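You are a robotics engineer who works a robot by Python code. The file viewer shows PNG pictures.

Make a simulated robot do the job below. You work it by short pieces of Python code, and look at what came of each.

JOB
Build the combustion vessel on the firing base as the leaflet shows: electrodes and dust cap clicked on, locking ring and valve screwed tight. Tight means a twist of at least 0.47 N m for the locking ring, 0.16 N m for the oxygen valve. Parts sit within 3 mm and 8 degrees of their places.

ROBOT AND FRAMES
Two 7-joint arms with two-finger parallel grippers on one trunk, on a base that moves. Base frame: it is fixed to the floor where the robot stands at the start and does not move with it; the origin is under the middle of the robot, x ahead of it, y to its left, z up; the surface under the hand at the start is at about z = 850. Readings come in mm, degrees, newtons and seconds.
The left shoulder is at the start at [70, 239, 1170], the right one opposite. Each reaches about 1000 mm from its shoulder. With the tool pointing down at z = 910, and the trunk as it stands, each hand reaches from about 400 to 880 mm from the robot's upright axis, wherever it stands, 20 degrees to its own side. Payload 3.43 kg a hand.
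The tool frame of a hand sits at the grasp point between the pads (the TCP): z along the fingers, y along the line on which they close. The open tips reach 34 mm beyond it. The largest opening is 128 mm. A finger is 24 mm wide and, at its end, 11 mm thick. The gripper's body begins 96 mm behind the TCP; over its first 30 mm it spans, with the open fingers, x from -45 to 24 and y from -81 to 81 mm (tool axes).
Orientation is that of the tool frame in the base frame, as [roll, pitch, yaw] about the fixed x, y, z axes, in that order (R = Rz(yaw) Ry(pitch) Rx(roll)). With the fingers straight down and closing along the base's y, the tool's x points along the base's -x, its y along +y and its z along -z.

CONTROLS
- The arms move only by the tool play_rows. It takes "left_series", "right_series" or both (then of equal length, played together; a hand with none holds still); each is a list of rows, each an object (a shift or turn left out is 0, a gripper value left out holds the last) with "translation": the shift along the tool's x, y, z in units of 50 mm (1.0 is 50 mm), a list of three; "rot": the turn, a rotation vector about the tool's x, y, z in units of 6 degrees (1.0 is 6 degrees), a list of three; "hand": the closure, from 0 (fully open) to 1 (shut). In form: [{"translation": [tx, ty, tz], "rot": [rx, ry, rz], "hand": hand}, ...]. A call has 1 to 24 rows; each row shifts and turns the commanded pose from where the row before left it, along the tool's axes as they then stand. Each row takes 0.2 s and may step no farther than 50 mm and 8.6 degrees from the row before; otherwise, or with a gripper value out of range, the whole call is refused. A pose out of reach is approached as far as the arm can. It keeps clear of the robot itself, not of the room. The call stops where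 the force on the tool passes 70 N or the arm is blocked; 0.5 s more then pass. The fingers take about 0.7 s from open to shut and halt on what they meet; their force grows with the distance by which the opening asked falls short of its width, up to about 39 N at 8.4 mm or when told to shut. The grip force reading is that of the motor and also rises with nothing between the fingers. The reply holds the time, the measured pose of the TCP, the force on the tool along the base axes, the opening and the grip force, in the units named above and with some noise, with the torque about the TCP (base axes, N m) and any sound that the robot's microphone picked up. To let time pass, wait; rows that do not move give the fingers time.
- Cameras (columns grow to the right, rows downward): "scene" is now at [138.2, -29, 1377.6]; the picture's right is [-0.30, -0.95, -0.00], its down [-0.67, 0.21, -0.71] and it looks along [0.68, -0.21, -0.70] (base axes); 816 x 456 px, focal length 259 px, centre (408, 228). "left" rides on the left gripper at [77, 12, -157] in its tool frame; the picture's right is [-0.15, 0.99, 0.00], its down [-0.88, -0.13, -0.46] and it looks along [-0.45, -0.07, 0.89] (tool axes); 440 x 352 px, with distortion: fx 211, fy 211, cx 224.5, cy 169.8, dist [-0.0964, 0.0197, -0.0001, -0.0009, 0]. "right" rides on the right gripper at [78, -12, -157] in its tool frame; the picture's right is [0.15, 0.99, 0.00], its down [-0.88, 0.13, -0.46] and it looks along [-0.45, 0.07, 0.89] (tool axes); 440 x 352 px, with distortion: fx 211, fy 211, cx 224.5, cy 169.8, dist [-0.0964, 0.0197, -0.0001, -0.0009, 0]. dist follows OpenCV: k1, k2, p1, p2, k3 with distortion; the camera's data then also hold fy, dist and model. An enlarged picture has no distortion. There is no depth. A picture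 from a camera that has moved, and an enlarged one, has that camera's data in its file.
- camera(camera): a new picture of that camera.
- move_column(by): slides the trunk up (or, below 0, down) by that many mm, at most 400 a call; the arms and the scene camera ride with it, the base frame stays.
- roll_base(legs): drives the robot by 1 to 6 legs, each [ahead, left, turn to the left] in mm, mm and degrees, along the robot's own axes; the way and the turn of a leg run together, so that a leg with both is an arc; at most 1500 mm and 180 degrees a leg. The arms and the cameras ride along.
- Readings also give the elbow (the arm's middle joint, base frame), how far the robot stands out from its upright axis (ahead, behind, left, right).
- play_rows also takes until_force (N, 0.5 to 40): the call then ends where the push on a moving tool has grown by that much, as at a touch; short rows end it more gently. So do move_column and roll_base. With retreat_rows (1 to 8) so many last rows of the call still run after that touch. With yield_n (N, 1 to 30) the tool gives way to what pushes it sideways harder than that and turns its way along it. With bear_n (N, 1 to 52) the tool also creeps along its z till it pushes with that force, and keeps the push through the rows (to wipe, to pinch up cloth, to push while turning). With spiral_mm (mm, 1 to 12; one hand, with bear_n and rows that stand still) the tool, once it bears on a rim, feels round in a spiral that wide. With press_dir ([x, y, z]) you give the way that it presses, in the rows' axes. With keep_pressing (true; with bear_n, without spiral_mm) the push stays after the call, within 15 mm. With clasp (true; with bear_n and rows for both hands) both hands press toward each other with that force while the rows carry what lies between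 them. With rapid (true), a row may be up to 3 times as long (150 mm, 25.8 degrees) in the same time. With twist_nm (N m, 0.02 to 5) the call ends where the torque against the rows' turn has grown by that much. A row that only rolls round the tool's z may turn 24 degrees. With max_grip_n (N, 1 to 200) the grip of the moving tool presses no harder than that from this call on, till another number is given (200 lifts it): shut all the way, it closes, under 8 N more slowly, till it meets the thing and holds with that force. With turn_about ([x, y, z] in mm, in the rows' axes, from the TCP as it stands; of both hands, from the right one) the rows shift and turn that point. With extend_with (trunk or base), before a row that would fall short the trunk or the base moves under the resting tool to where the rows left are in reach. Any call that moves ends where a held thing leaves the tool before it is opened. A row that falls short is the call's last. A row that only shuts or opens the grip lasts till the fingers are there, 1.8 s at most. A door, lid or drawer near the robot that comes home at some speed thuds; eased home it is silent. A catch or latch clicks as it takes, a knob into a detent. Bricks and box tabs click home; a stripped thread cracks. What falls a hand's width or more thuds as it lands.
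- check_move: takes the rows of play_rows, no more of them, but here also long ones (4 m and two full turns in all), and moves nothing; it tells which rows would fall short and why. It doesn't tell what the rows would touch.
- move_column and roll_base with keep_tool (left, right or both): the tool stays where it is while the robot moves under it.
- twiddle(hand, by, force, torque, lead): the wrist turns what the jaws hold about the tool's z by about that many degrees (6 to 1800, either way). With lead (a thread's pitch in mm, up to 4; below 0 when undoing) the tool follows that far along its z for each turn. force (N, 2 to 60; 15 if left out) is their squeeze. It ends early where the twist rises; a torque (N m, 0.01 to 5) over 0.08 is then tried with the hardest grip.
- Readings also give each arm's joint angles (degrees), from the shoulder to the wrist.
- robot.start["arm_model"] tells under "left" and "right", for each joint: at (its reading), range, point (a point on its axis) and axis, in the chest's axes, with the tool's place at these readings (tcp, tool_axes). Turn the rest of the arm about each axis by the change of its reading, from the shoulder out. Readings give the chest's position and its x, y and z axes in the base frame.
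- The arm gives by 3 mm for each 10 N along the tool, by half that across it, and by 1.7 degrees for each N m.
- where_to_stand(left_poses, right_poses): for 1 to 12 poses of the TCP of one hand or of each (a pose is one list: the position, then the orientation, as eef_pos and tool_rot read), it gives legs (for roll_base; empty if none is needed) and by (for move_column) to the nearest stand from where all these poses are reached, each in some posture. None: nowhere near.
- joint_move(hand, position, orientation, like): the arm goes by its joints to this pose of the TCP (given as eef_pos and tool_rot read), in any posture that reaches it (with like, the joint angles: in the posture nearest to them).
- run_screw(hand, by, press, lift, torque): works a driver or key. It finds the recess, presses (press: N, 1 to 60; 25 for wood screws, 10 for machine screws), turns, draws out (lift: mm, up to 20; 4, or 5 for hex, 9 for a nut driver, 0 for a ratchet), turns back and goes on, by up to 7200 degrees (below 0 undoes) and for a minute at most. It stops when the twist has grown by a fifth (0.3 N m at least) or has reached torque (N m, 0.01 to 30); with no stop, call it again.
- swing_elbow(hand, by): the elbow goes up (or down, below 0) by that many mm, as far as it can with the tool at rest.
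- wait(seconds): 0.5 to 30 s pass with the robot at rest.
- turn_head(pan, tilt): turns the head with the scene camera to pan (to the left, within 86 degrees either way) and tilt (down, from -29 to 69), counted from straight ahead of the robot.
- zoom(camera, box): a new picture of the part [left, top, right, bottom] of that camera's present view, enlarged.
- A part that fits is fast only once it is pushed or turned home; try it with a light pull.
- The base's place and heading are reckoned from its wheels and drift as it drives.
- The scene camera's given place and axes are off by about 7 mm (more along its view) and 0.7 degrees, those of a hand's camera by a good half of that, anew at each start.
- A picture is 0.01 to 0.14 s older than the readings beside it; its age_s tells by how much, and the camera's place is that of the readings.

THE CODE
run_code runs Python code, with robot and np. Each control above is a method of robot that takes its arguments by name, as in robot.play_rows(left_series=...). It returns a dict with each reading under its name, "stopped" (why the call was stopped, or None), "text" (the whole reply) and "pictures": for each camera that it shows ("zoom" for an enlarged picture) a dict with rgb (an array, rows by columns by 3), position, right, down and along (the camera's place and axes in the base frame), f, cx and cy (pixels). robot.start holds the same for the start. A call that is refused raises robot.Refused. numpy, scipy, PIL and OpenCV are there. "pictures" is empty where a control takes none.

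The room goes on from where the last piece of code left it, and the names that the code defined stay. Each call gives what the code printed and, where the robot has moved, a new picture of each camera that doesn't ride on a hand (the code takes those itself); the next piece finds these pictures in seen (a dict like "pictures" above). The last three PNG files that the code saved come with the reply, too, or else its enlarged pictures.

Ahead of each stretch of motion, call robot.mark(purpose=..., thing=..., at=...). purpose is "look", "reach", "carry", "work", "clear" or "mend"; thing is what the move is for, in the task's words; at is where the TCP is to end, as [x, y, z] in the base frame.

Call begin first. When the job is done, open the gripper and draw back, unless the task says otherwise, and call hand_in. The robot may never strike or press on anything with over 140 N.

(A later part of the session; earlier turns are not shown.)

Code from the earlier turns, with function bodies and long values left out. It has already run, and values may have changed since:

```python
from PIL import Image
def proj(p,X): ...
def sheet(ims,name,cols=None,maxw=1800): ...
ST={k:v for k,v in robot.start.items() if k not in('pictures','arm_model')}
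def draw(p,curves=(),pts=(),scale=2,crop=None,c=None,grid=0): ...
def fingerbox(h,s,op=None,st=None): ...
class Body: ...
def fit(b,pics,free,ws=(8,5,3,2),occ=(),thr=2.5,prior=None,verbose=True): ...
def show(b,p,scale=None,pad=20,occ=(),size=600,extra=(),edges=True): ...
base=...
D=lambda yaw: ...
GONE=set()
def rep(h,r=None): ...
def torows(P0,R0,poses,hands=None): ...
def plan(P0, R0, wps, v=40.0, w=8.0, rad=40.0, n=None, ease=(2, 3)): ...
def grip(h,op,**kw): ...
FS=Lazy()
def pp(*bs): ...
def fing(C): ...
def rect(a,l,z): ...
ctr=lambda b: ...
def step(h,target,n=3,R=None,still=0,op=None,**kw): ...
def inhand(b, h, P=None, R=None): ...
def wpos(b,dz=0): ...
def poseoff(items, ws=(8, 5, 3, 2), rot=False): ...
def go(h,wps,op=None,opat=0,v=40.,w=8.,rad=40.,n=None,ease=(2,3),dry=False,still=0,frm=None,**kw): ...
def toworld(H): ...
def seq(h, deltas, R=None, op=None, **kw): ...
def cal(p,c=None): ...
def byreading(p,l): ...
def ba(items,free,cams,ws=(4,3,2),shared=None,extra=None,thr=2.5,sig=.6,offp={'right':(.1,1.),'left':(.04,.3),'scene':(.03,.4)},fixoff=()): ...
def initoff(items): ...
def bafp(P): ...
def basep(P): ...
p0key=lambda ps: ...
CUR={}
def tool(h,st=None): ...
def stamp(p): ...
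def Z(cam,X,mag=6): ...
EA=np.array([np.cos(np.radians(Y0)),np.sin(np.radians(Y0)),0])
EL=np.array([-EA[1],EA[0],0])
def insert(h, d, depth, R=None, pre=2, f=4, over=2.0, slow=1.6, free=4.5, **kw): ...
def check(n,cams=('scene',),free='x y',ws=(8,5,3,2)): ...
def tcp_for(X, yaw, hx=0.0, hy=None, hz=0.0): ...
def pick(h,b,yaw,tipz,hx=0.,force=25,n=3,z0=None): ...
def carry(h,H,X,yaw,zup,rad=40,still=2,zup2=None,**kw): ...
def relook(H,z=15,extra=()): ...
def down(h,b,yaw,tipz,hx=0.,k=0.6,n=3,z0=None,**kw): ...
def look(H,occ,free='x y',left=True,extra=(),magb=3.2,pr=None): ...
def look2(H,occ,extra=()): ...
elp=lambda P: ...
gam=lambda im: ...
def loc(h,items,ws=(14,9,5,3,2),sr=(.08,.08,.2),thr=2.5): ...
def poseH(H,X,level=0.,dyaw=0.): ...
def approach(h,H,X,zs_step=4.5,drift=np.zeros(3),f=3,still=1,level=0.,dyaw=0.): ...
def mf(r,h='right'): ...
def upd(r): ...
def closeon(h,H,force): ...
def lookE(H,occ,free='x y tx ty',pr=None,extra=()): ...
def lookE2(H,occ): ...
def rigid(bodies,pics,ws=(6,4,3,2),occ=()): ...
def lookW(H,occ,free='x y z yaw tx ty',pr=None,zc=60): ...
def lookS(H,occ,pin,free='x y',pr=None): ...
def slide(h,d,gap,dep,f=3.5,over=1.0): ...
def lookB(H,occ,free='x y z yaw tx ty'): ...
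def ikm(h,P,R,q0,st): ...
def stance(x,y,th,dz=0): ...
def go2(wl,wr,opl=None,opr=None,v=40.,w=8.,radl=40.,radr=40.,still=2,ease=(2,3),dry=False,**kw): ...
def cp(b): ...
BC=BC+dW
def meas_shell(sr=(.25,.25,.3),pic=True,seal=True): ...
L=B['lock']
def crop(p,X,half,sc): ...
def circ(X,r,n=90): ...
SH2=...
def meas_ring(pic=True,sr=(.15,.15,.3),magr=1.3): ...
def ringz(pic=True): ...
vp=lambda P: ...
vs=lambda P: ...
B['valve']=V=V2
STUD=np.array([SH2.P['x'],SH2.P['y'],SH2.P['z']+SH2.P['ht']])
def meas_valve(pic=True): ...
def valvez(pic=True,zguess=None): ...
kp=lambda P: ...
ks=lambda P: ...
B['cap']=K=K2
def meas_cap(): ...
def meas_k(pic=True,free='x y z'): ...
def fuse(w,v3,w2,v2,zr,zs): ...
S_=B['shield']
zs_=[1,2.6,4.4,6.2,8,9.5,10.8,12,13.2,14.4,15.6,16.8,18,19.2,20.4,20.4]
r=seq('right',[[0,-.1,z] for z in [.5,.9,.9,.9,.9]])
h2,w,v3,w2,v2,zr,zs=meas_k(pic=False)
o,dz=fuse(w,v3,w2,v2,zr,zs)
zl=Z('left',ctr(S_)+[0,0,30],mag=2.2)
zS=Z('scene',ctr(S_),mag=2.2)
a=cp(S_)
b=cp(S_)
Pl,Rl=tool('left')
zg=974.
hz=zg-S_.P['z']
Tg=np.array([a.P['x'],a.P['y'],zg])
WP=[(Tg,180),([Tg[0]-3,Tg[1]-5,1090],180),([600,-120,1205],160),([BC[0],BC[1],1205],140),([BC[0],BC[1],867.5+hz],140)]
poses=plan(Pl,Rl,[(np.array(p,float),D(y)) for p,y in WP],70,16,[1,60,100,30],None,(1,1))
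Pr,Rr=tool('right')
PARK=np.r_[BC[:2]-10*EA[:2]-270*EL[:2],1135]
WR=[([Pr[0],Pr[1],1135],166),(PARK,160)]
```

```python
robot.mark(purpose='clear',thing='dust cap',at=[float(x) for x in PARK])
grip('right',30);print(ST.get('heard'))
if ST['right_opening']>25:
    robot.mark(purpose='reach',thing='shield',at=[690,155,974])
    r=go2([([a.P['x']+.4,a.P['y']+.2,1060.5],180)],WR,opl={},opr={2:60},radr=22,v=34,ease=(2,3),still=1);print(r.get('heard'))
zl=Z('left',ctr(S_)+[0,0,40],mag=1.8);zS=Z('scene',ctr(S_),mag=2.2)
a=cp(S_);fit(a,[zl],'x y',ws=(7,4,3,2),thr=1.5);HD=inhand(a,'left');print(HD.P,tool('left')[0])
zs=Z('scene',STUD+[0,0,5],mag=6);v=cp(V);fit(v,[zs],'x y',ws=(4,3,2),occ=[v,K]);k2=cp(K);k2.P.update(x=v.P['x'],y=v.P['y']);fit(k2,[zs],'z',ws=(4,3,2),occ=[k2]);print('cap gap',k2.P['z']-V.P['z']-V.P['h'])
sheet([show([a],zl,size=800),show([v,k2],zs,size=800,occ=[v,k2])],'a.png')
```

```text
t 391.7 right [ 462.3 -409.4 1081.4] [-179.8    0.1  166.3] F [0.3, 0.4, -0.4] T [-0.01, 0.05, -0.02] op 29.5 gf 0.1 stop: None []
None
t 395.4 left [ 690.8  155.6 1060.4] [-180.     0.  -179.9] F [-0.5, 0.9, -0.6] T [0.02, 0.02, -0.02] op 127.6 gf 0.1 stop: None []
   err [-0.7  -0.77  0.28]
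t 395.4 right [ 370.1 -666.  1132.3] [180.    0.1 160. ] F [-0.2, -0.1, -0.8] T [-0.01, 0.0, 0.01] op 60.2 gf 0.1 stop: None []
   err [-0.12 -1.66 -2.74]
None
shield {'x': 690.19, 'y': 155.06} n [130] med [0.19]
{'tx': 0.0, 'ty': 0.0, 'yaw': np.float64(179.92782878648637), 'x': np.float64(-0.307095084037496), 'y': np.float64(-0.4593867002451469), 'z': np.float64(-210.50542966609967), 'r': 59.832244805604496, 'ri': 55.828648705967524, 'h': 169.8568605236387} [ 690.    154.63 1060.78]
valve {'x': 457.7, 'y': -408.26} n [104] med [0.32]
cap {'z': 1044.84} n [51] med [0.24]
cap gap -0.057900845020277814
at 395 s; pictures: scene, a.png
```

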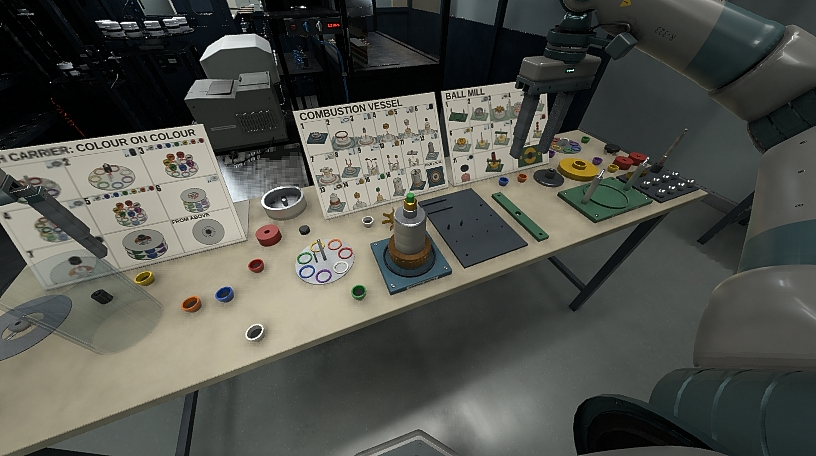

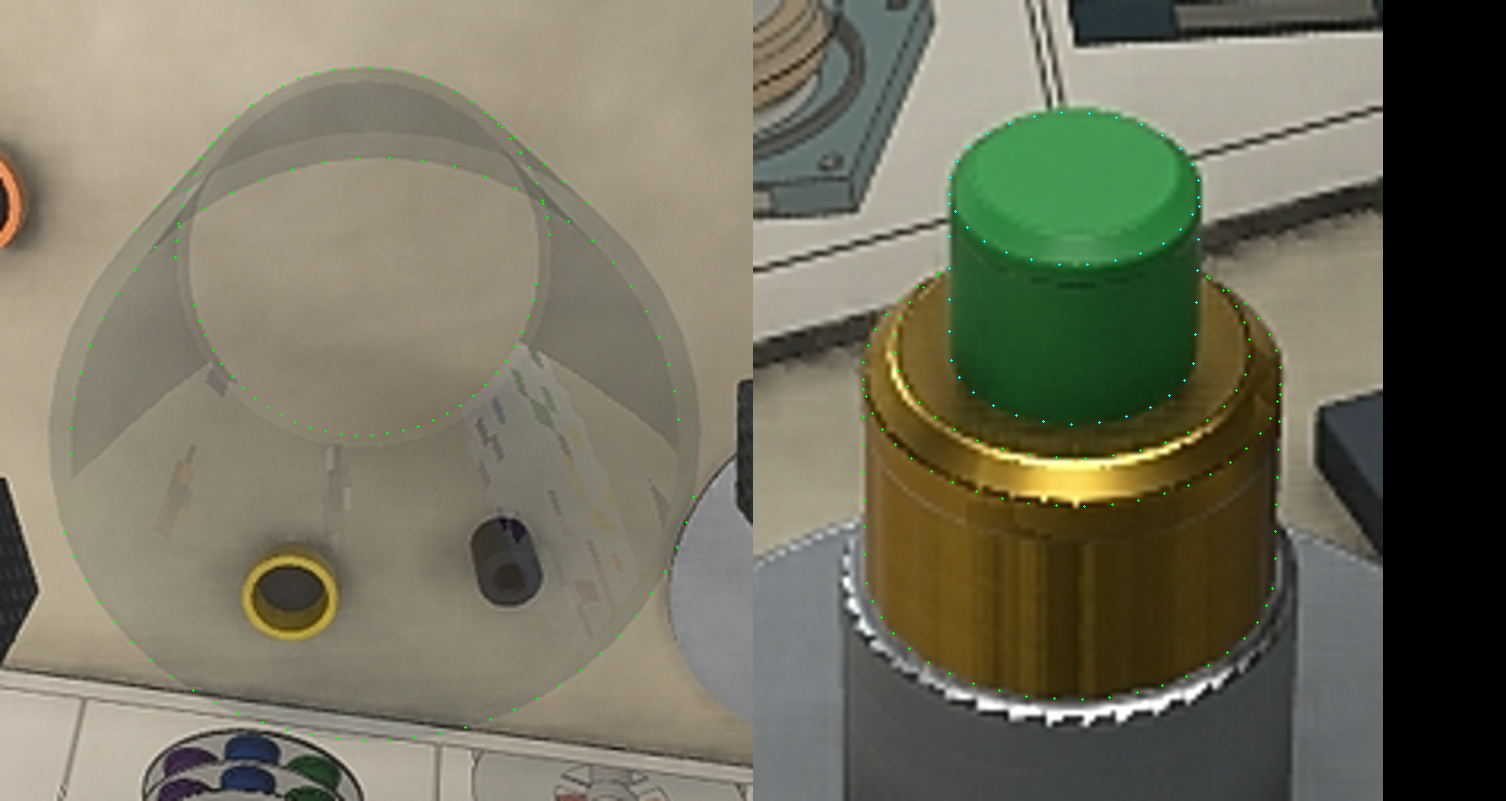

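```python
Pl,Rl=tool('left')
r=go('left',[([a.P['x'],a.P['y'],975],180)],v=17,ease=(3,3),still=1)
zl=Z('left',ctr(S_)+[0,0,50],mag=1.0);zl2=Z('left',[a.P['x'],a.P['y'],S_.P['z']],mag=2.4)
fit(a,[zl,zl2],'x y',ws=(6,4,3,2),thr=1.5);HD=inhand(a,'left');print(HD.P,tool('left')[0])
sheet([show([a],zl,size=800),draw(FS['left'],[fingerbox('left',1),fingerbox('left',-1)],scale=2)],'a.png')
```

```text
t 397.6 left [690.2 154.3 975.3] [-180.     0.  -179.9] F [-0.3, -0.7, -1.0] T [0.0, -0.01, -0.01] op 127.6 gf 0.1 stop: None []
   at [690.18 155.21 974.47] err [-0.02  0.15 -0.53] rot [-0.02  0.04  0.08] rows 10
shield {'x': 690.06, 'y': 154.06} n [74, 185] med [0.3, 0.21]
{'tx': 0.0, 'ty': 0.0, 'yaw': np.float64(179.92362714161555), 'x': np.float64(0.027378083521155294), 'y': np.float64(1.1133127588689824), 'z': np.float64(-124.19566018260775), 'r': 59.832244805604496, 'ri': 55.828648705967524, 'h': 169.8568605236387} [690.18 155.21 974.47]
at 398 s; pictures: scene, a.png
```

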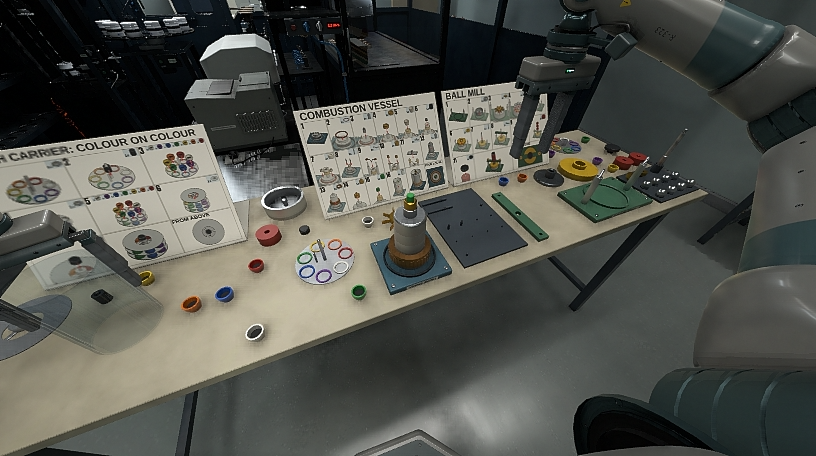

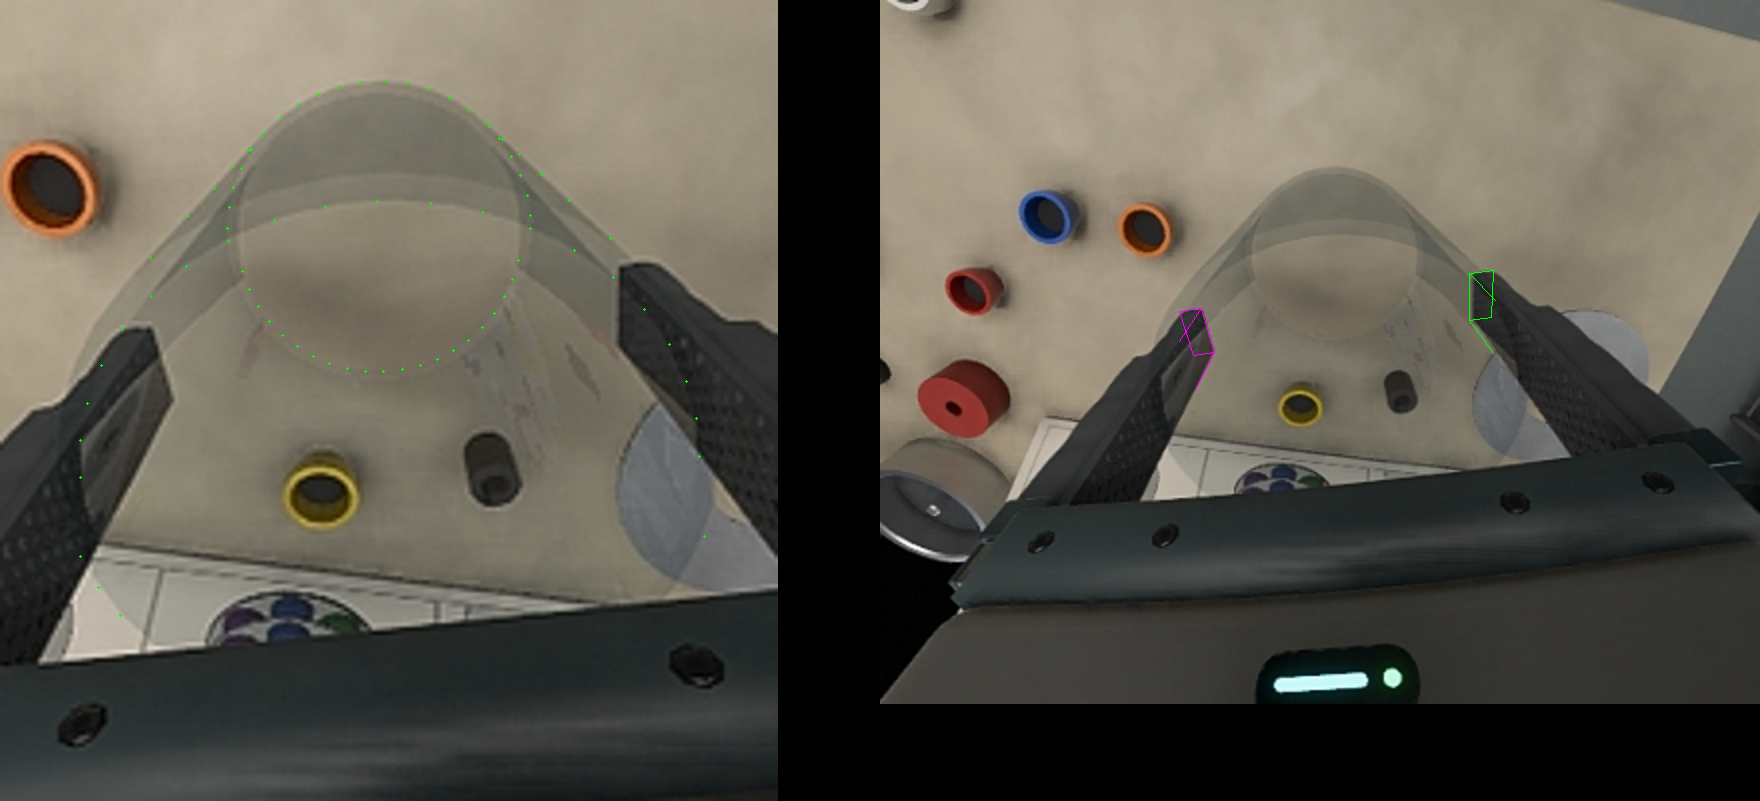

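```python
r=upd(robot.play_rows(left_series=[dict(translation=[0,-0.9/50,0]),dict(hand=1.0)],max_grip_n=22));rep('left');GONE.add('shield')
zl=Z('left',ctr(S_)+[0,0,50],mag=1.0);zl2=Z('left',[a.P['x'],a.P['y'],S_.P['z']],mag=2.4)
HD.P['y']=0;fit(HD,[zl,zl2],'x y',ws=(6,4,3,2),thr=1.5)
Pl,Rl=tool('left');hz=-HD.P['z']
T=np.r_[BC[:2],927+hz]
WP=[([Pl[0],Pl[1],1100],180),([590,-110,1207],161),([BC[0],BC[1],1207],140),(T,140)]
ps_=plan(Pl,Rl,[(np.array(p,float),D(y)) for p,y in WP],38,8,[90,100,22],None,(4,5))
for p,Rr in ps_:print(np.round(np.linalg.norm(p[:2]-BC[:2])),np.round(p[2]-hz),end=' | ')
print(robot.check_move(left_series=torows(Pl,Rl,ps_[1::2]+[ps_[-1]]))['text'])
```

```text
t 398.5 left [690.8 153.6 974.7] [-180.    -0.1  179.8] F [-0.6, 0.2, -0.4] T [0.16, 0.04, 0.01] op 119.6 gf 20.5 stop: None []
shield_h {'x': 0.04, 'y': 0.05} n [80, 191] med [0.25, 0.29]
608.0 858.0 | 608.0 873.0 | 608.0 895.0 | 607.0 925.0 | 594.0 960.0 | 567.0 986.0 | 534.0 1004.0 | 499.0 1017.0 | 464.0 1030.0 | 429.0 1044.0 | 394.0 1056.0 | 358.0 1067.0 | 321.0 1075.0 | 284.0 1080.0 | 246.0 1082.0 | 209.0 1083.0 | 171.0 1083.0 | 134.0 1083.0 | 96.0 1083.0 | 59.0 1083.0 | 21.0 1083.0 | 0.0 1058.0 | 0.0 1021.0 | 0.0 990.0 | 0.0 965.0 | 0.0 946.0 | 0.0 933.0 | 0.0 927.0 | every row is in reach
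at 399 s; pictures: scene, 1105_zoom.png, 1106_zoom.png
```

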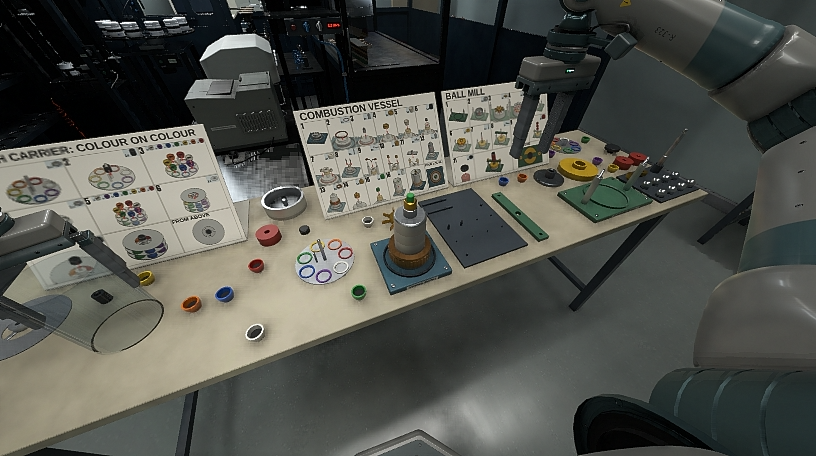

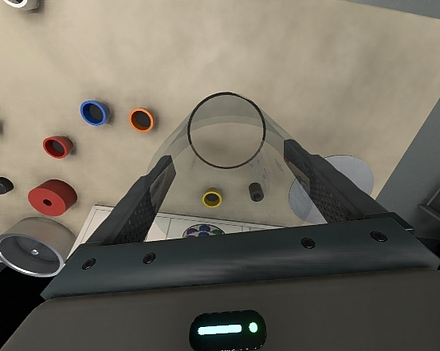

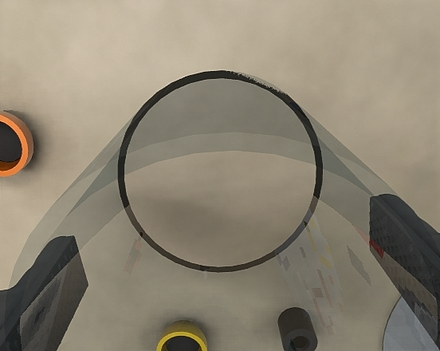

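```python
robot.mark(purpose='carry',thing='shield',at=[458,-408,992])
ps_=plan(Pl,Rl,[(np.array(p,float),D(y)) for p,y in WP],43,8,[90,100,25],None,(3,4));print(len(ps_))
r=go('left',WP,rad=[90,100,25],v=43,ease=(3,4),still=0);print(r['stopped'],r.get('heard'))
dp=lambda P:[('c',P['r'],0,-180,180),('c',P['ri'],0,-180,180),('s',P['r'],0,P['r'],P['h']),('c',P['r'],P['h'],95,265)]
HD2=Body('shield_h',dict(HD.P),dp,lambda P:[],hand='left')
def meas_d(pic=True):
    CUR.pop('left',None)
    X=wpos(HD2,0);zl=Z('left',X,mag=2.2);zs=Z('scene',X+[0,0,-5],mag=4.6);zr=Z('right',X+[0,0,-5],mag=3.2)
    OC=[SH2,V]
    h2=cp(HD2);fit(h2,[zl],'x y',ws=(4,3,2),occ=OC);w=toworld(h2);print('reported',{k:round(float(w.P[k]),2) for k in['x','y','z','tx','ty']})
    out={}
    for nm,p in(('left',zl),('scene',zs),('right',zr)):
        w2=cp(w);fit(w2,[p],'x y',ws=(7,4,3,2),occ=OC,verbose=False);l2=cp(L);fit(l2,[p],'x y',ws=(5,3,2),occ=OC+[l2],verbose=False)
        uu=cal(p)['position']-X;out[nm]=(np.array([w2.P['x']-l2.P['x'],w2.P['y']-l2.P['y']]),uu[:2]/uu[2],w2,l2,p);print(nm,out[nm][:2],'lock',l2.P['x'],l2.P['y'])
    A=np.vstack([np.c_[np.eye(2),-o[1]] for o in out.values()]);bb=np.concatenate([o[0] for o in out.values()]);s=np.linalg.lstsq(A,bb,rcond=None)[0];print('fused',s,'res',A@s-bb,'bottom z',w.P['z']+s[2])
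    if pic:sheet([show([o[2],o[3]],o[4],size=600,occ=OC) for o in out.values()],'a.png')
    return s,w,out
L.P.update(x=457.7,y=-407.9,z=884.7)
s,w,out=meas_d()
```

```text
24
t 404.4 left [ 457.  -407.7 1050.5] [179.9  -0.1 139.8] F [0.2, 0.8, -3.7] T [-0.02, -0.01, 0.01] op 119.6 gf 20.2 stop: None []
   at [ 457.23 -407.98 1050.09] err [-0.51 -0.13 -1.11] rot [ 0.14 -0.03 -0.18] rows 24
None None
shield_h {'x': -0.05, 'y': -0.01} n [103] med [0.37]
reported {'x': 457.34, 'y': -407.7, 'z': 925.89, 'tx': 0.14, 'ty': -0.03}
left (array([-0.09, -0.51]), array([-0.21,  0.2 ])) lock 457.4329024819533 -407.1874389004928
scene (array([-0.37, -0.78]), array([-0.72,  0.59])) lock 457.6849033689278 -407.739021556038
right (array([-0.03, -1.53]), array([-0.45, -0.67])) lock 457.4843574943915 -408.705686400903
fused [ 0.14 -0.97 -0.67] res [ 0.1  -0.32  0.03  0.21 -0.13  0.11] bottom z 925.2228020468935
at 404 s; pictures: scene, a.png
```

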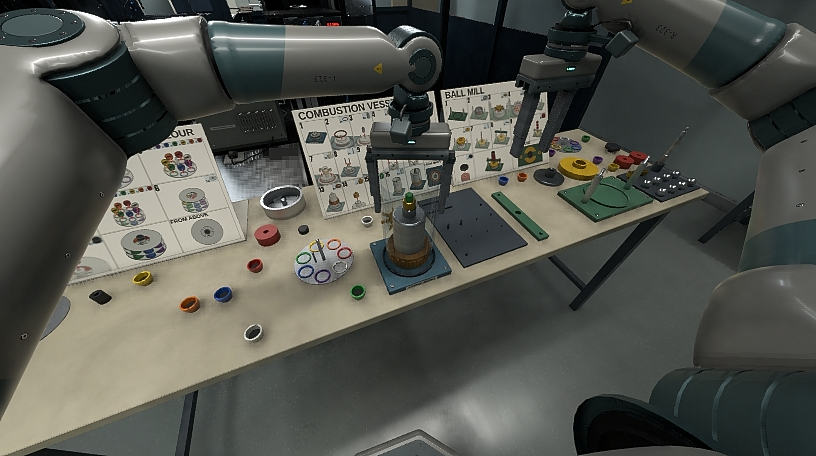

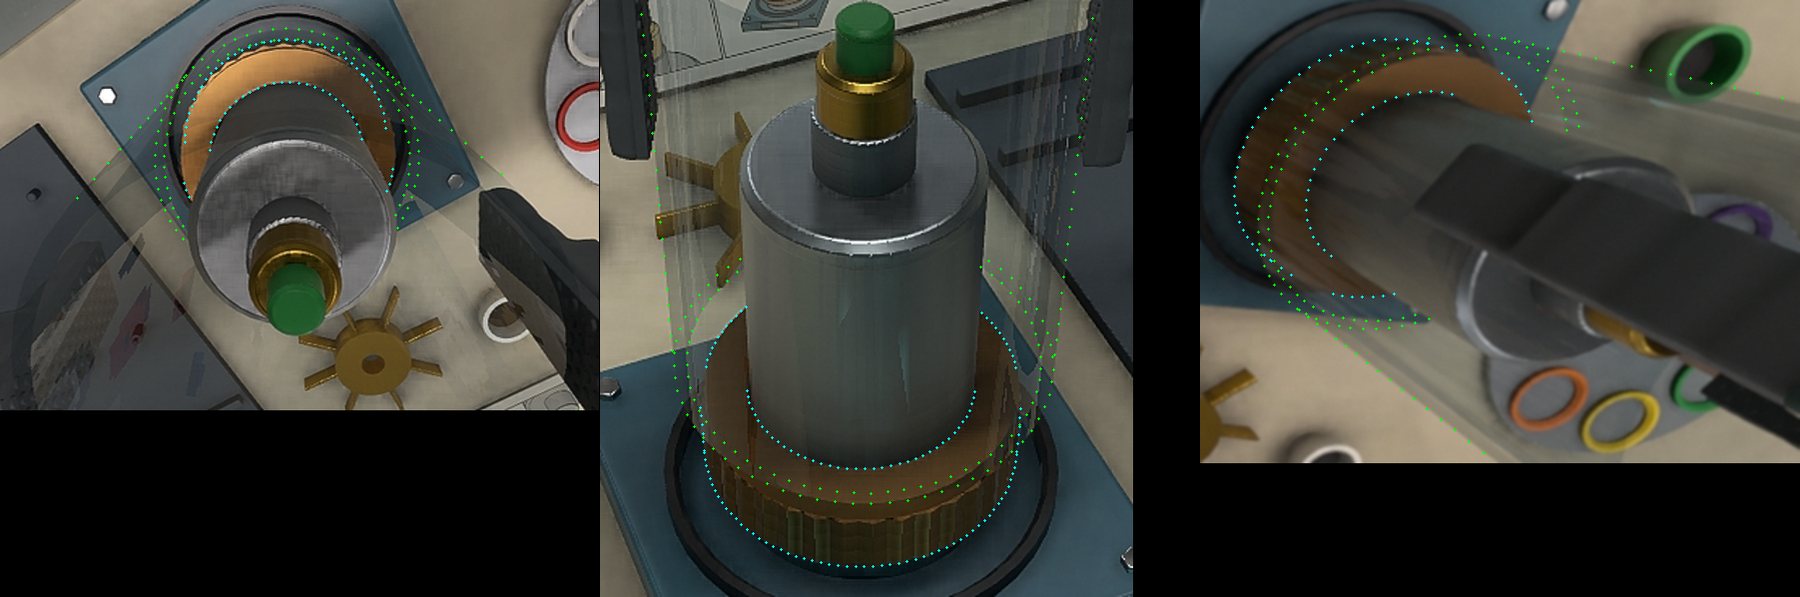

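```python
r=seq('left',[[-.1,.8,-z] for z in [4,12,22,32,40,45,47.5,47.5]]);print(r['stopped'],r.get('heard'))
s,w,out=meas_d()
```

```text
t 406.3 left [ 458.6 -406.3 1003.8] [179.9  -0.1 139.8] F [0.7, 0.5, -3.0] T [0.02, 0.01, -0.01] op 119.6 gf 20.0 stop: None []
   at [ 457.78 -406.54 1003.34] moved [  0.55   1.44 -46.75] rot [-0.    0.06  0.05]
None None
shield_h {'x': 0.13, 'y': 0.1} n [99] med [0.46]
reported {'x': 457.56, 'y': -406.23, 'z': 879.15, 'tx': 0.14, 'ty': 0.02}
left (array([-0.46,  1.69]), array([-0.2,  0.2])) lock 456.714454460262 -407.968466544707
scene (array([0.56, 1.94]), array([-0.65,  0.53])) lock 457.64434015015246 -407.78136567009864
right (array([0.95, 1.3 ]), array([-0.4, -0.6])) lock 457.708081767928 -408.76491734303096
fused [ 0.43  1.63 -0.2 ] res [ 0.85 -0.01 -0.26 -0.2  -0.6   0.21] bottom z 878.9466536543666
at 406 s; pictures: scene, a.png
```

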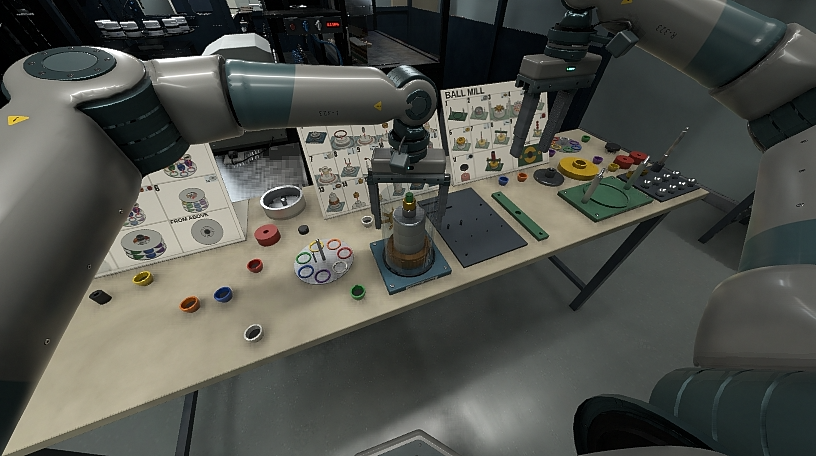

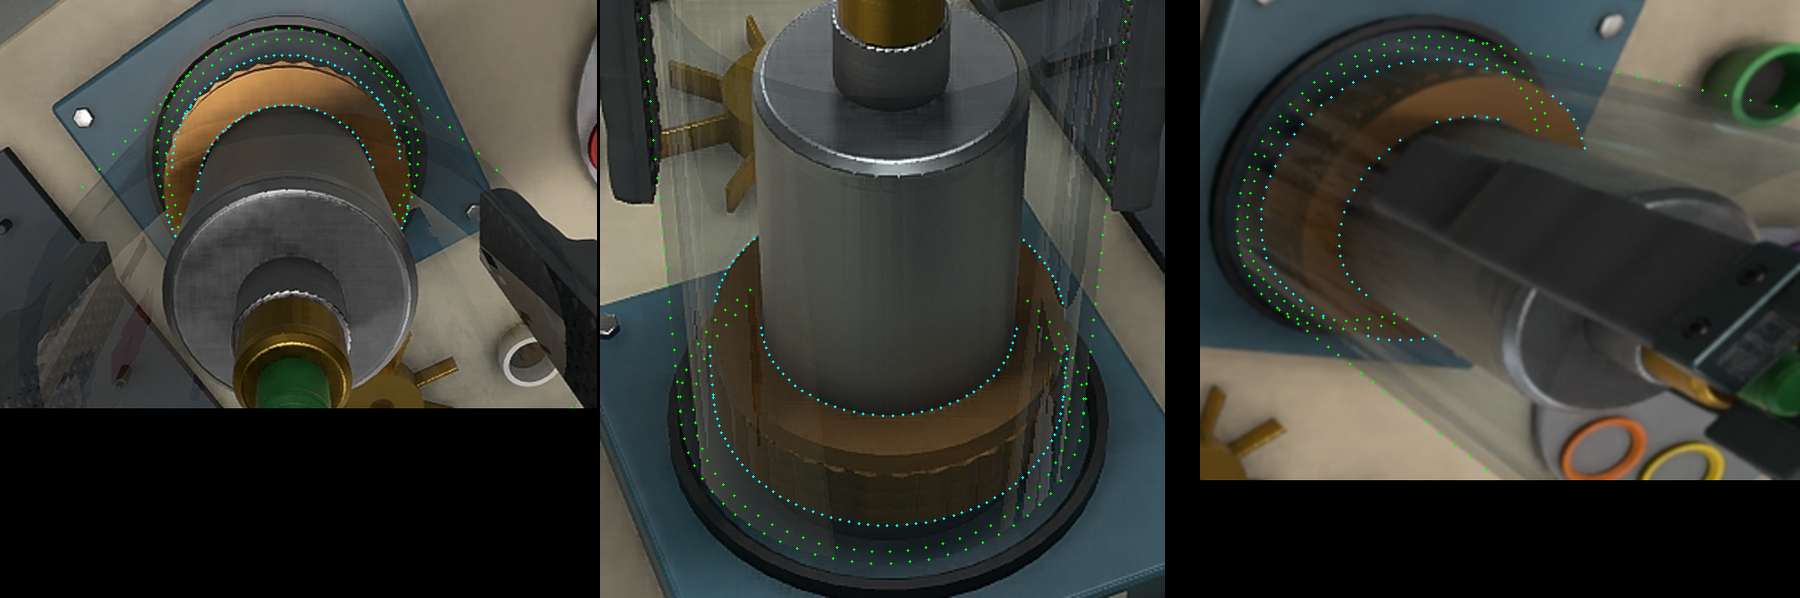

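```python
z0=tool('left')[0][2]
zs_=[1,2.4,4,5.5,7,8.6,10.2,11.8,13.4,15,16,16]
r=seq('left',[[-.3,-1.25,-z] for z in zs_],until_force=5);print(r['stopped'],r.get('heard'))
s,w,out=meas_d()
zs=Z('scene',np.r_[BC[:2],872],mag=6);Image.fromarray(gam(zs['rgb']) if False else np.clip(255*(zs['rgb']/255.)**.6,0,255).astype('uint8')).crop((200,60,620,400)).resize((1260,1020),Image.BICUBIC).save('b.png')
```

```text
t 408.9 left [ 458.4 -408.1  993.2] [180.   -0.1 139.8] F [-0.5, 0.0, -2.4] T [0.06, 0.08, 0.0] op 119.6 gf 20.2 stop: stopped in row 11 (left hand): the force on the tool changed by as much as was asked; the commanded pose now lies on the row's line, as far along as the tool got []
   at [ 457.   -408.31  992.44] moved [ -0.78  -1.77 -10.9 ] rot [-0.04  0.04  0.05]
stopped in row 11 (left hand): the force on the tool changed by as much as was asked; the commanded pose now lies on the row's line, as far along as the tool got None
shield_h {'x': 0.1, 'y': 0.12} n [100] med [0.55]
reported {'x': 456.69, 'y': -408.13, 'z': 868.24, 'tx': 0.09, 'ty': 0.07}
left (array([-0.28, -0.16]), array([-0.2,  0.2])) lock 456.9747420518028 -407.9712994186824
scene (array([-0.47,  0.09]), array([-0.64,  0.52])) lock 457.65058468061204 -407.68626147770783
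right (array([-0.02, -0.23]), array([-0.39, -0.58])) lock 457.5600423704453 -408.5023727731515
fused [-0.14 -0.12 -0.28] res [ 0.08  0.1   0.15 -0.05 -0.23 -0.05] bottom z 867.959475891031
at 409 s; pictures: scene, a.png, b.png
```

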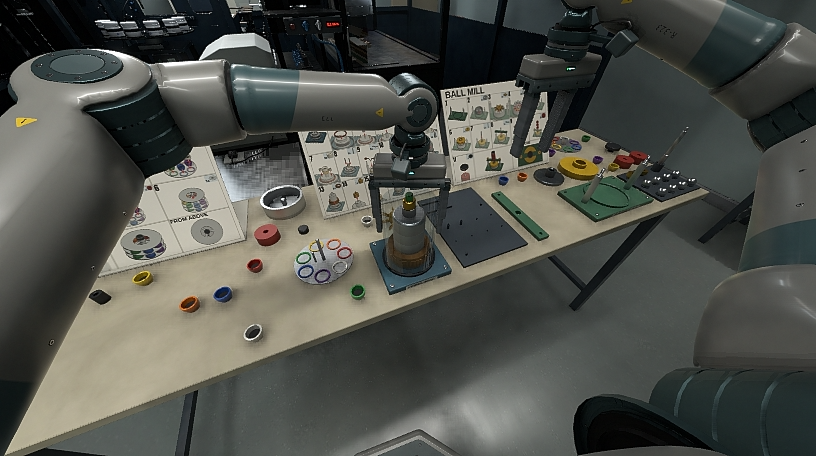

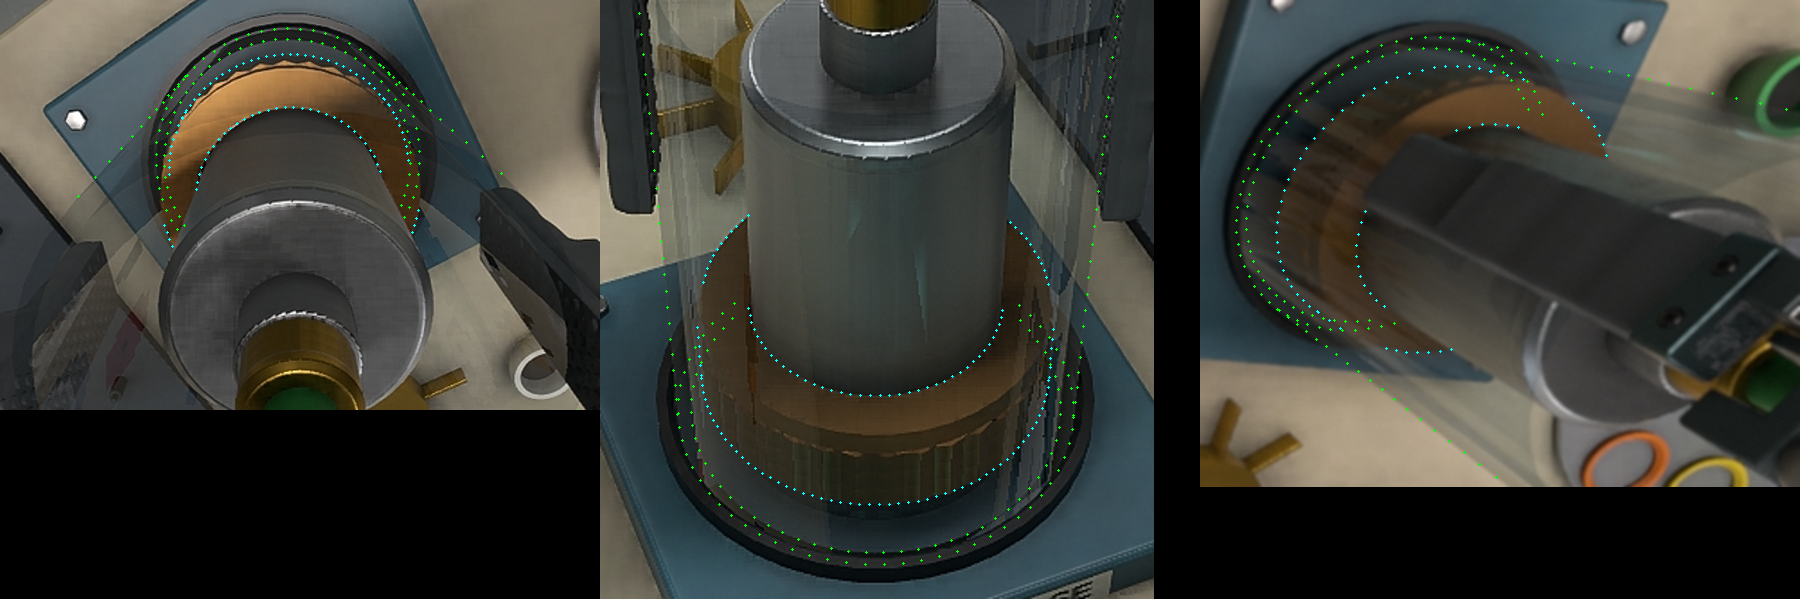

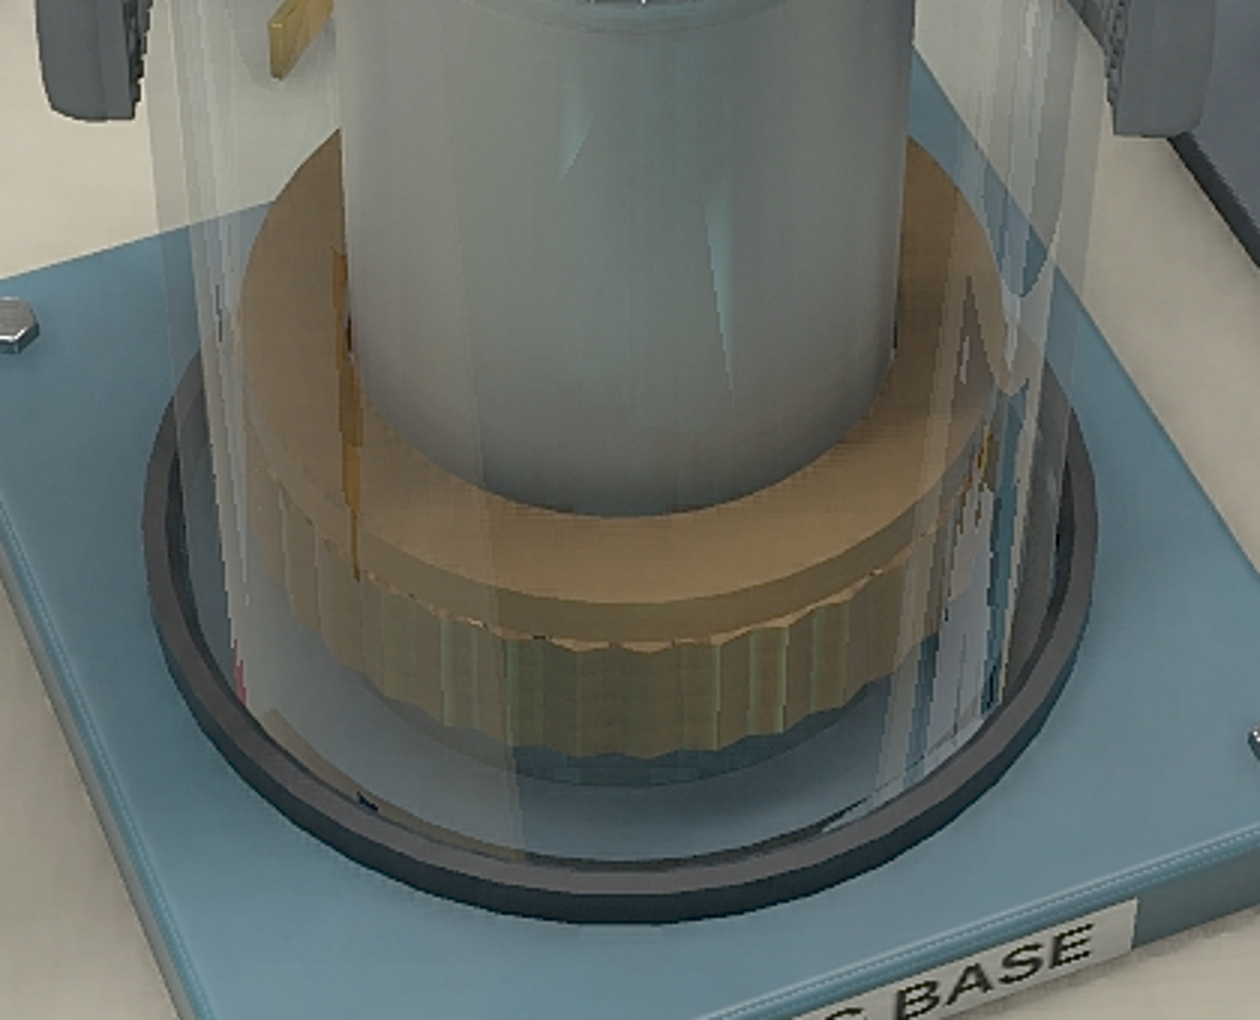

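```python
Pl,Rl=tool('left');xh=Rl[:,0].copy();xh[2]=0
W=[(Pl+xh*45+[0,0,145],139.8),([470,-110,1145],160)]
ps_=plan(Pl,Rl,[(np.array(p,float),D(y)) for p,y in W],34,8,[28],None,(3,4))
for p,Rr in ps_:print(np.round(Rl.T@(p-Pl))[:2],np.round(p[2]-34.3),end=' | ')
chk=robot.check_move(left_series=torows(Pl,Rl,ps_))['text'];print(chk)
if 'every row' in chk:
    robot.mark(purpose='clear',thing='shield',at=[470,-110,1145])
    grip('left',128)
    if ST['left_opening']>126.5:
        r=go('left',W,rad=[28],v=34,ease=(3,4));print(r['stopped'],r.get('heard'))
zs=Z('scene',np.r_[BC[:2],955],mag=3.2);zr=Z('right',np.r_[BC[:2],960],mag=2)
sheet([Image.fromarray(np.clip(255*(zs['rgb']/255.)**.75,0,255).astype('uint8')).crop((230,0,590,456)).resize((720,912),Image.BICUBIC),Image.fromarray(zr['rgb']).resize((1100,880),Image.BICUBIC)],'a.png')
```

```text
[2. 0.] 966.0 | [7. 0.] 982.0 | [15.  0.] 1006.0 | [25.  0.] 1038.0 | [35.  0.] 1070.0 | [48.  8.] 1098.0 | [65. 35.] 1104.0 | [82. 64.] 1105.0 | [99. 92.] 1106.0 | [116. 121.] 1107.0 | [132. 150.] 1108.0 | [149. 179.] 1109.0 | [162. 202.] 1110.0 | [172. 219.] 1110.0 | [179. 231.] 1111.0 | [182. 237.] 1111.0 | every row is in reach
t 409.4 left [ 457.1 -406.8  993.1] [180.   -0.2 139.8] F [0.5, -0.2, 0.1] T [0.01, -0.01, 0.0] op 127.9 gf 0.0 stop: None []
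t 413.2 left [ 468.6 -108.5 1145.9] [179.9   0.3 160.1] F [-0.4, 0.3, -0.2] T [0.0, 0.0, -0.02] op 127.9 gf 0.1 stop: None []
   at [ 468.24 -109.51 1145.7 ] err [-1.76  0.49  0.7 ] rot [ 0.03 -0.28  0.1 ] rows 16
None None
at 413 s; pictures: scene, a.png
```

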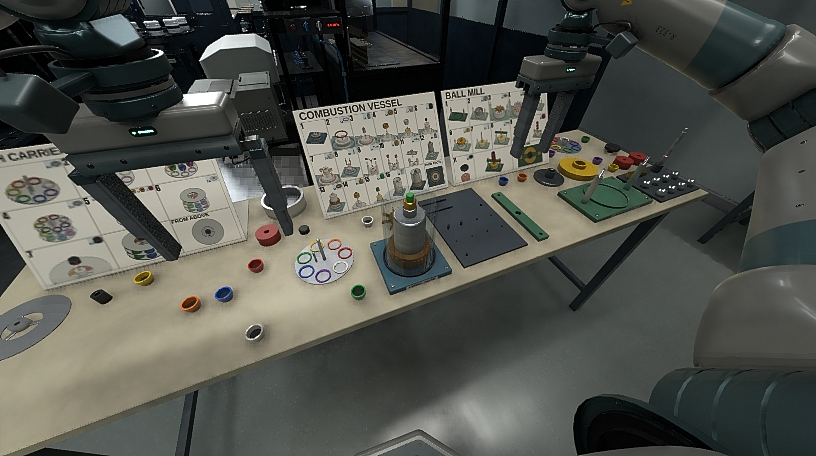

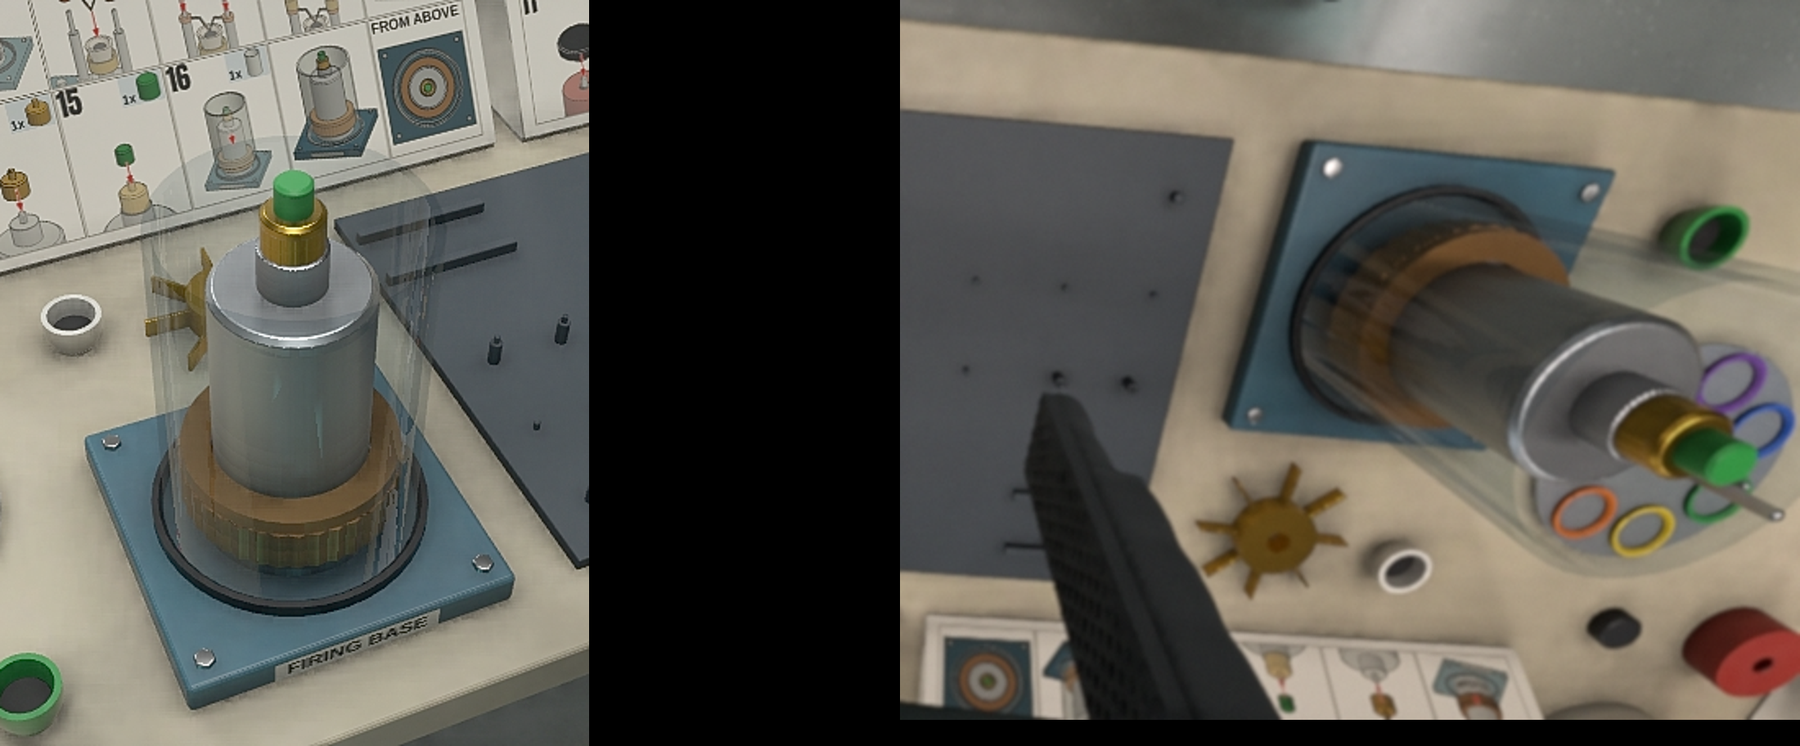

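```python
zs=Z('scene',np.r_[BC[:2],960],mag=3.4);zt=Z('scene',STUD+[0,0,5],mag=6)
c=cp(base);fit(c,[zs],'x y',ws=(4,3,2),occ=[SH2,L])
l2=cp(L);fit(l2,[zs],'x y z tx ty',ws=(4,3,2),occ=[SH2,l2]);s2=cp(SH2);fit(s2,[zs],'x y tx ty',ws=(4,3,2),occ=[s2,L,V,K])
v=cp(V);fit(v,[zt],'x y',ws=(4,3,2),occ=[v,K]);k2=cp(K);k2.P.update(x=v.P['x'],y=v.P['y']);fit(k2,[zt],'z',ws=(4,3,2),occ=[k2]);print('cap gap',k2.P['z']-V.P['z']-V.P['h'])
d2=cp(S_);d2.P.update(x=BC[0],y=BC[1],z=867.7);fit(d2,[zs],'x y z',ws=(4,3,2),thr=1.5,occ=[SH2,L,V,K])
import cv2
p0=dict(robot.start['pictures']['scene']);p0['cam']='scene';p1=FS['scene']
A_,L_=np.meshgrid(np.arange(300,-180,-1.),np.arange(900,-900,-1.),indexing='ij');G=BC[None,None,:]*[1,1,0]+A_[...,None]*np.r_[EA[:2],0]+L_[...,None]*np.r_[EL[:2],0]+[0,0,858]
ims=[]
for p in(p0,p1):
    uv=proj(cal(p),G).astype('float32');ims.append(cv2.remap(p['rgb'],uv[...,0],uv[...,1],cv2.INTER_CUBIC))
sheet(ims,'a.png',cols=1);print(ST['left_opening'],ST['right_opening'])
```

```text
base {'x': 458.03, 'y': -407.99} n [177] med [0.15]
lock {'x': 458.12, 'y': -408.04, 'z': 884.43, 'tx': 0.03, 'ty': -0.26} n [95] med [0.18]
shell {'x': 454.52, 'y': -405.34, 'tx': 1.49, 'ty': 1.73} n [156] med [0.28]
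valve {'x': 457.76, 'y': -408.38} n [104] med [0.43]
cap {'z': 1044.84} n [51] med [0.24]
cap gap -0.05859429362872248
shield {'x': 457.94, 'y': -408.18, 'z': 867.67} n [198] med [0.29]
127.9 60.2
at 413 s; pictures: a.png
```

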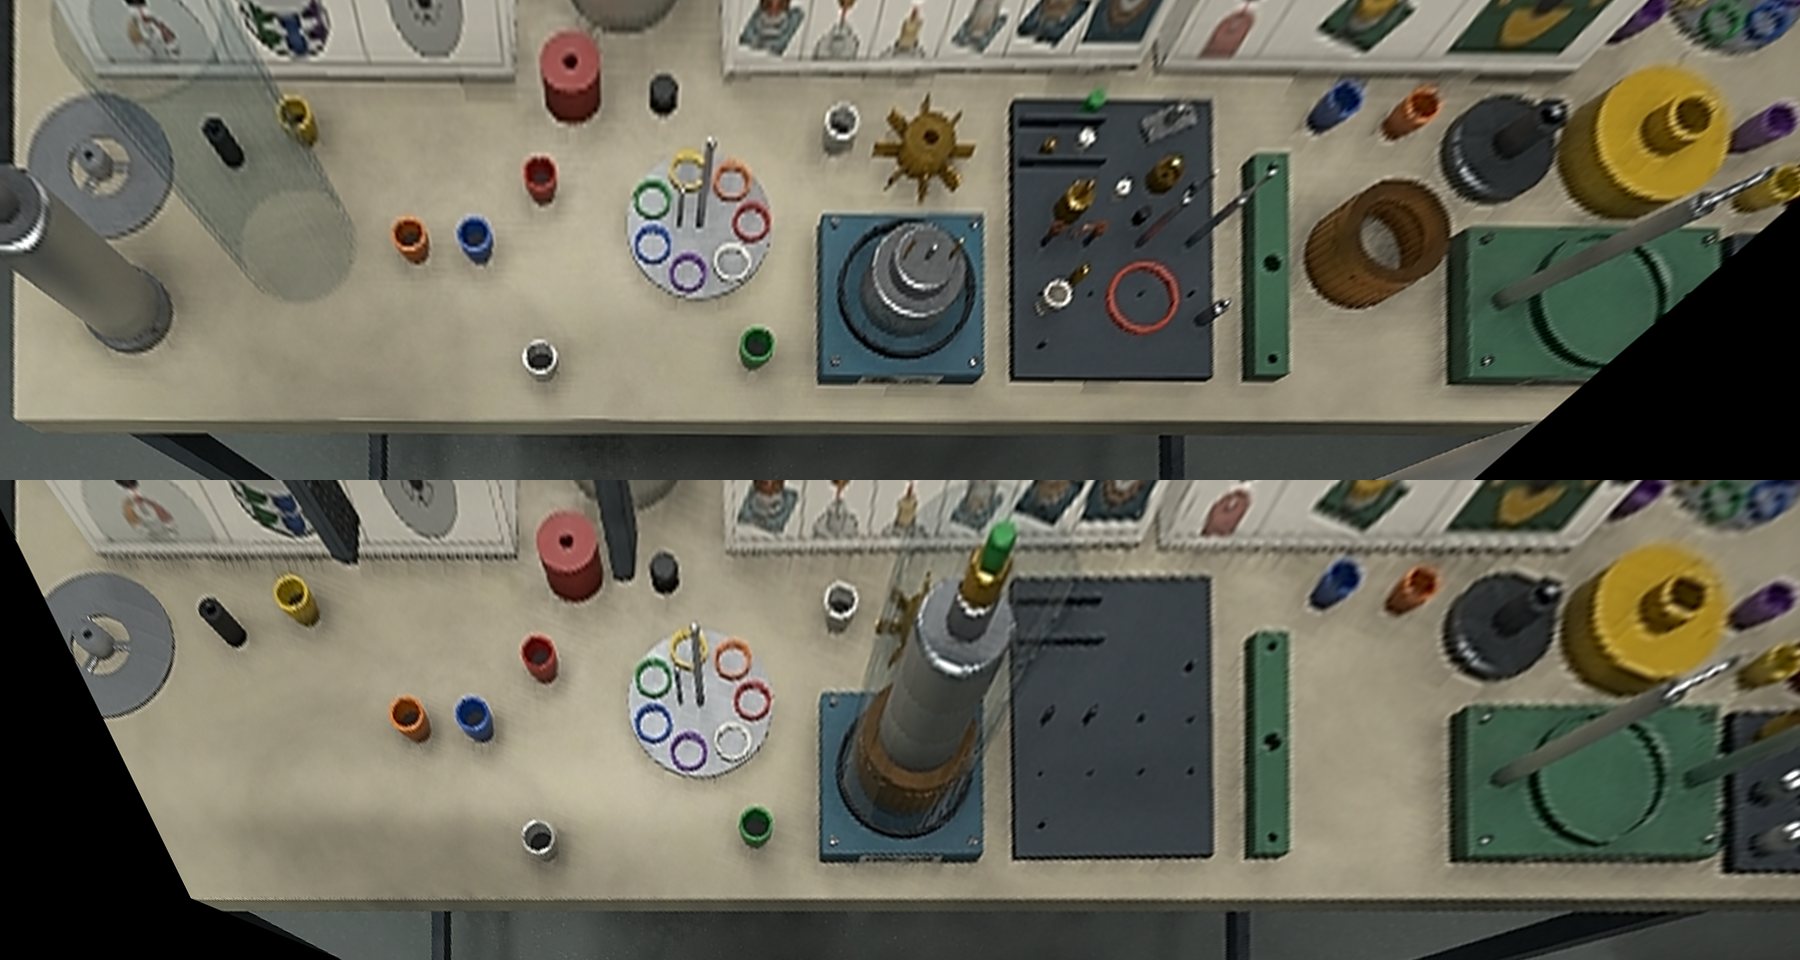

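Request:
hand_in()

```text
Handed in.
```

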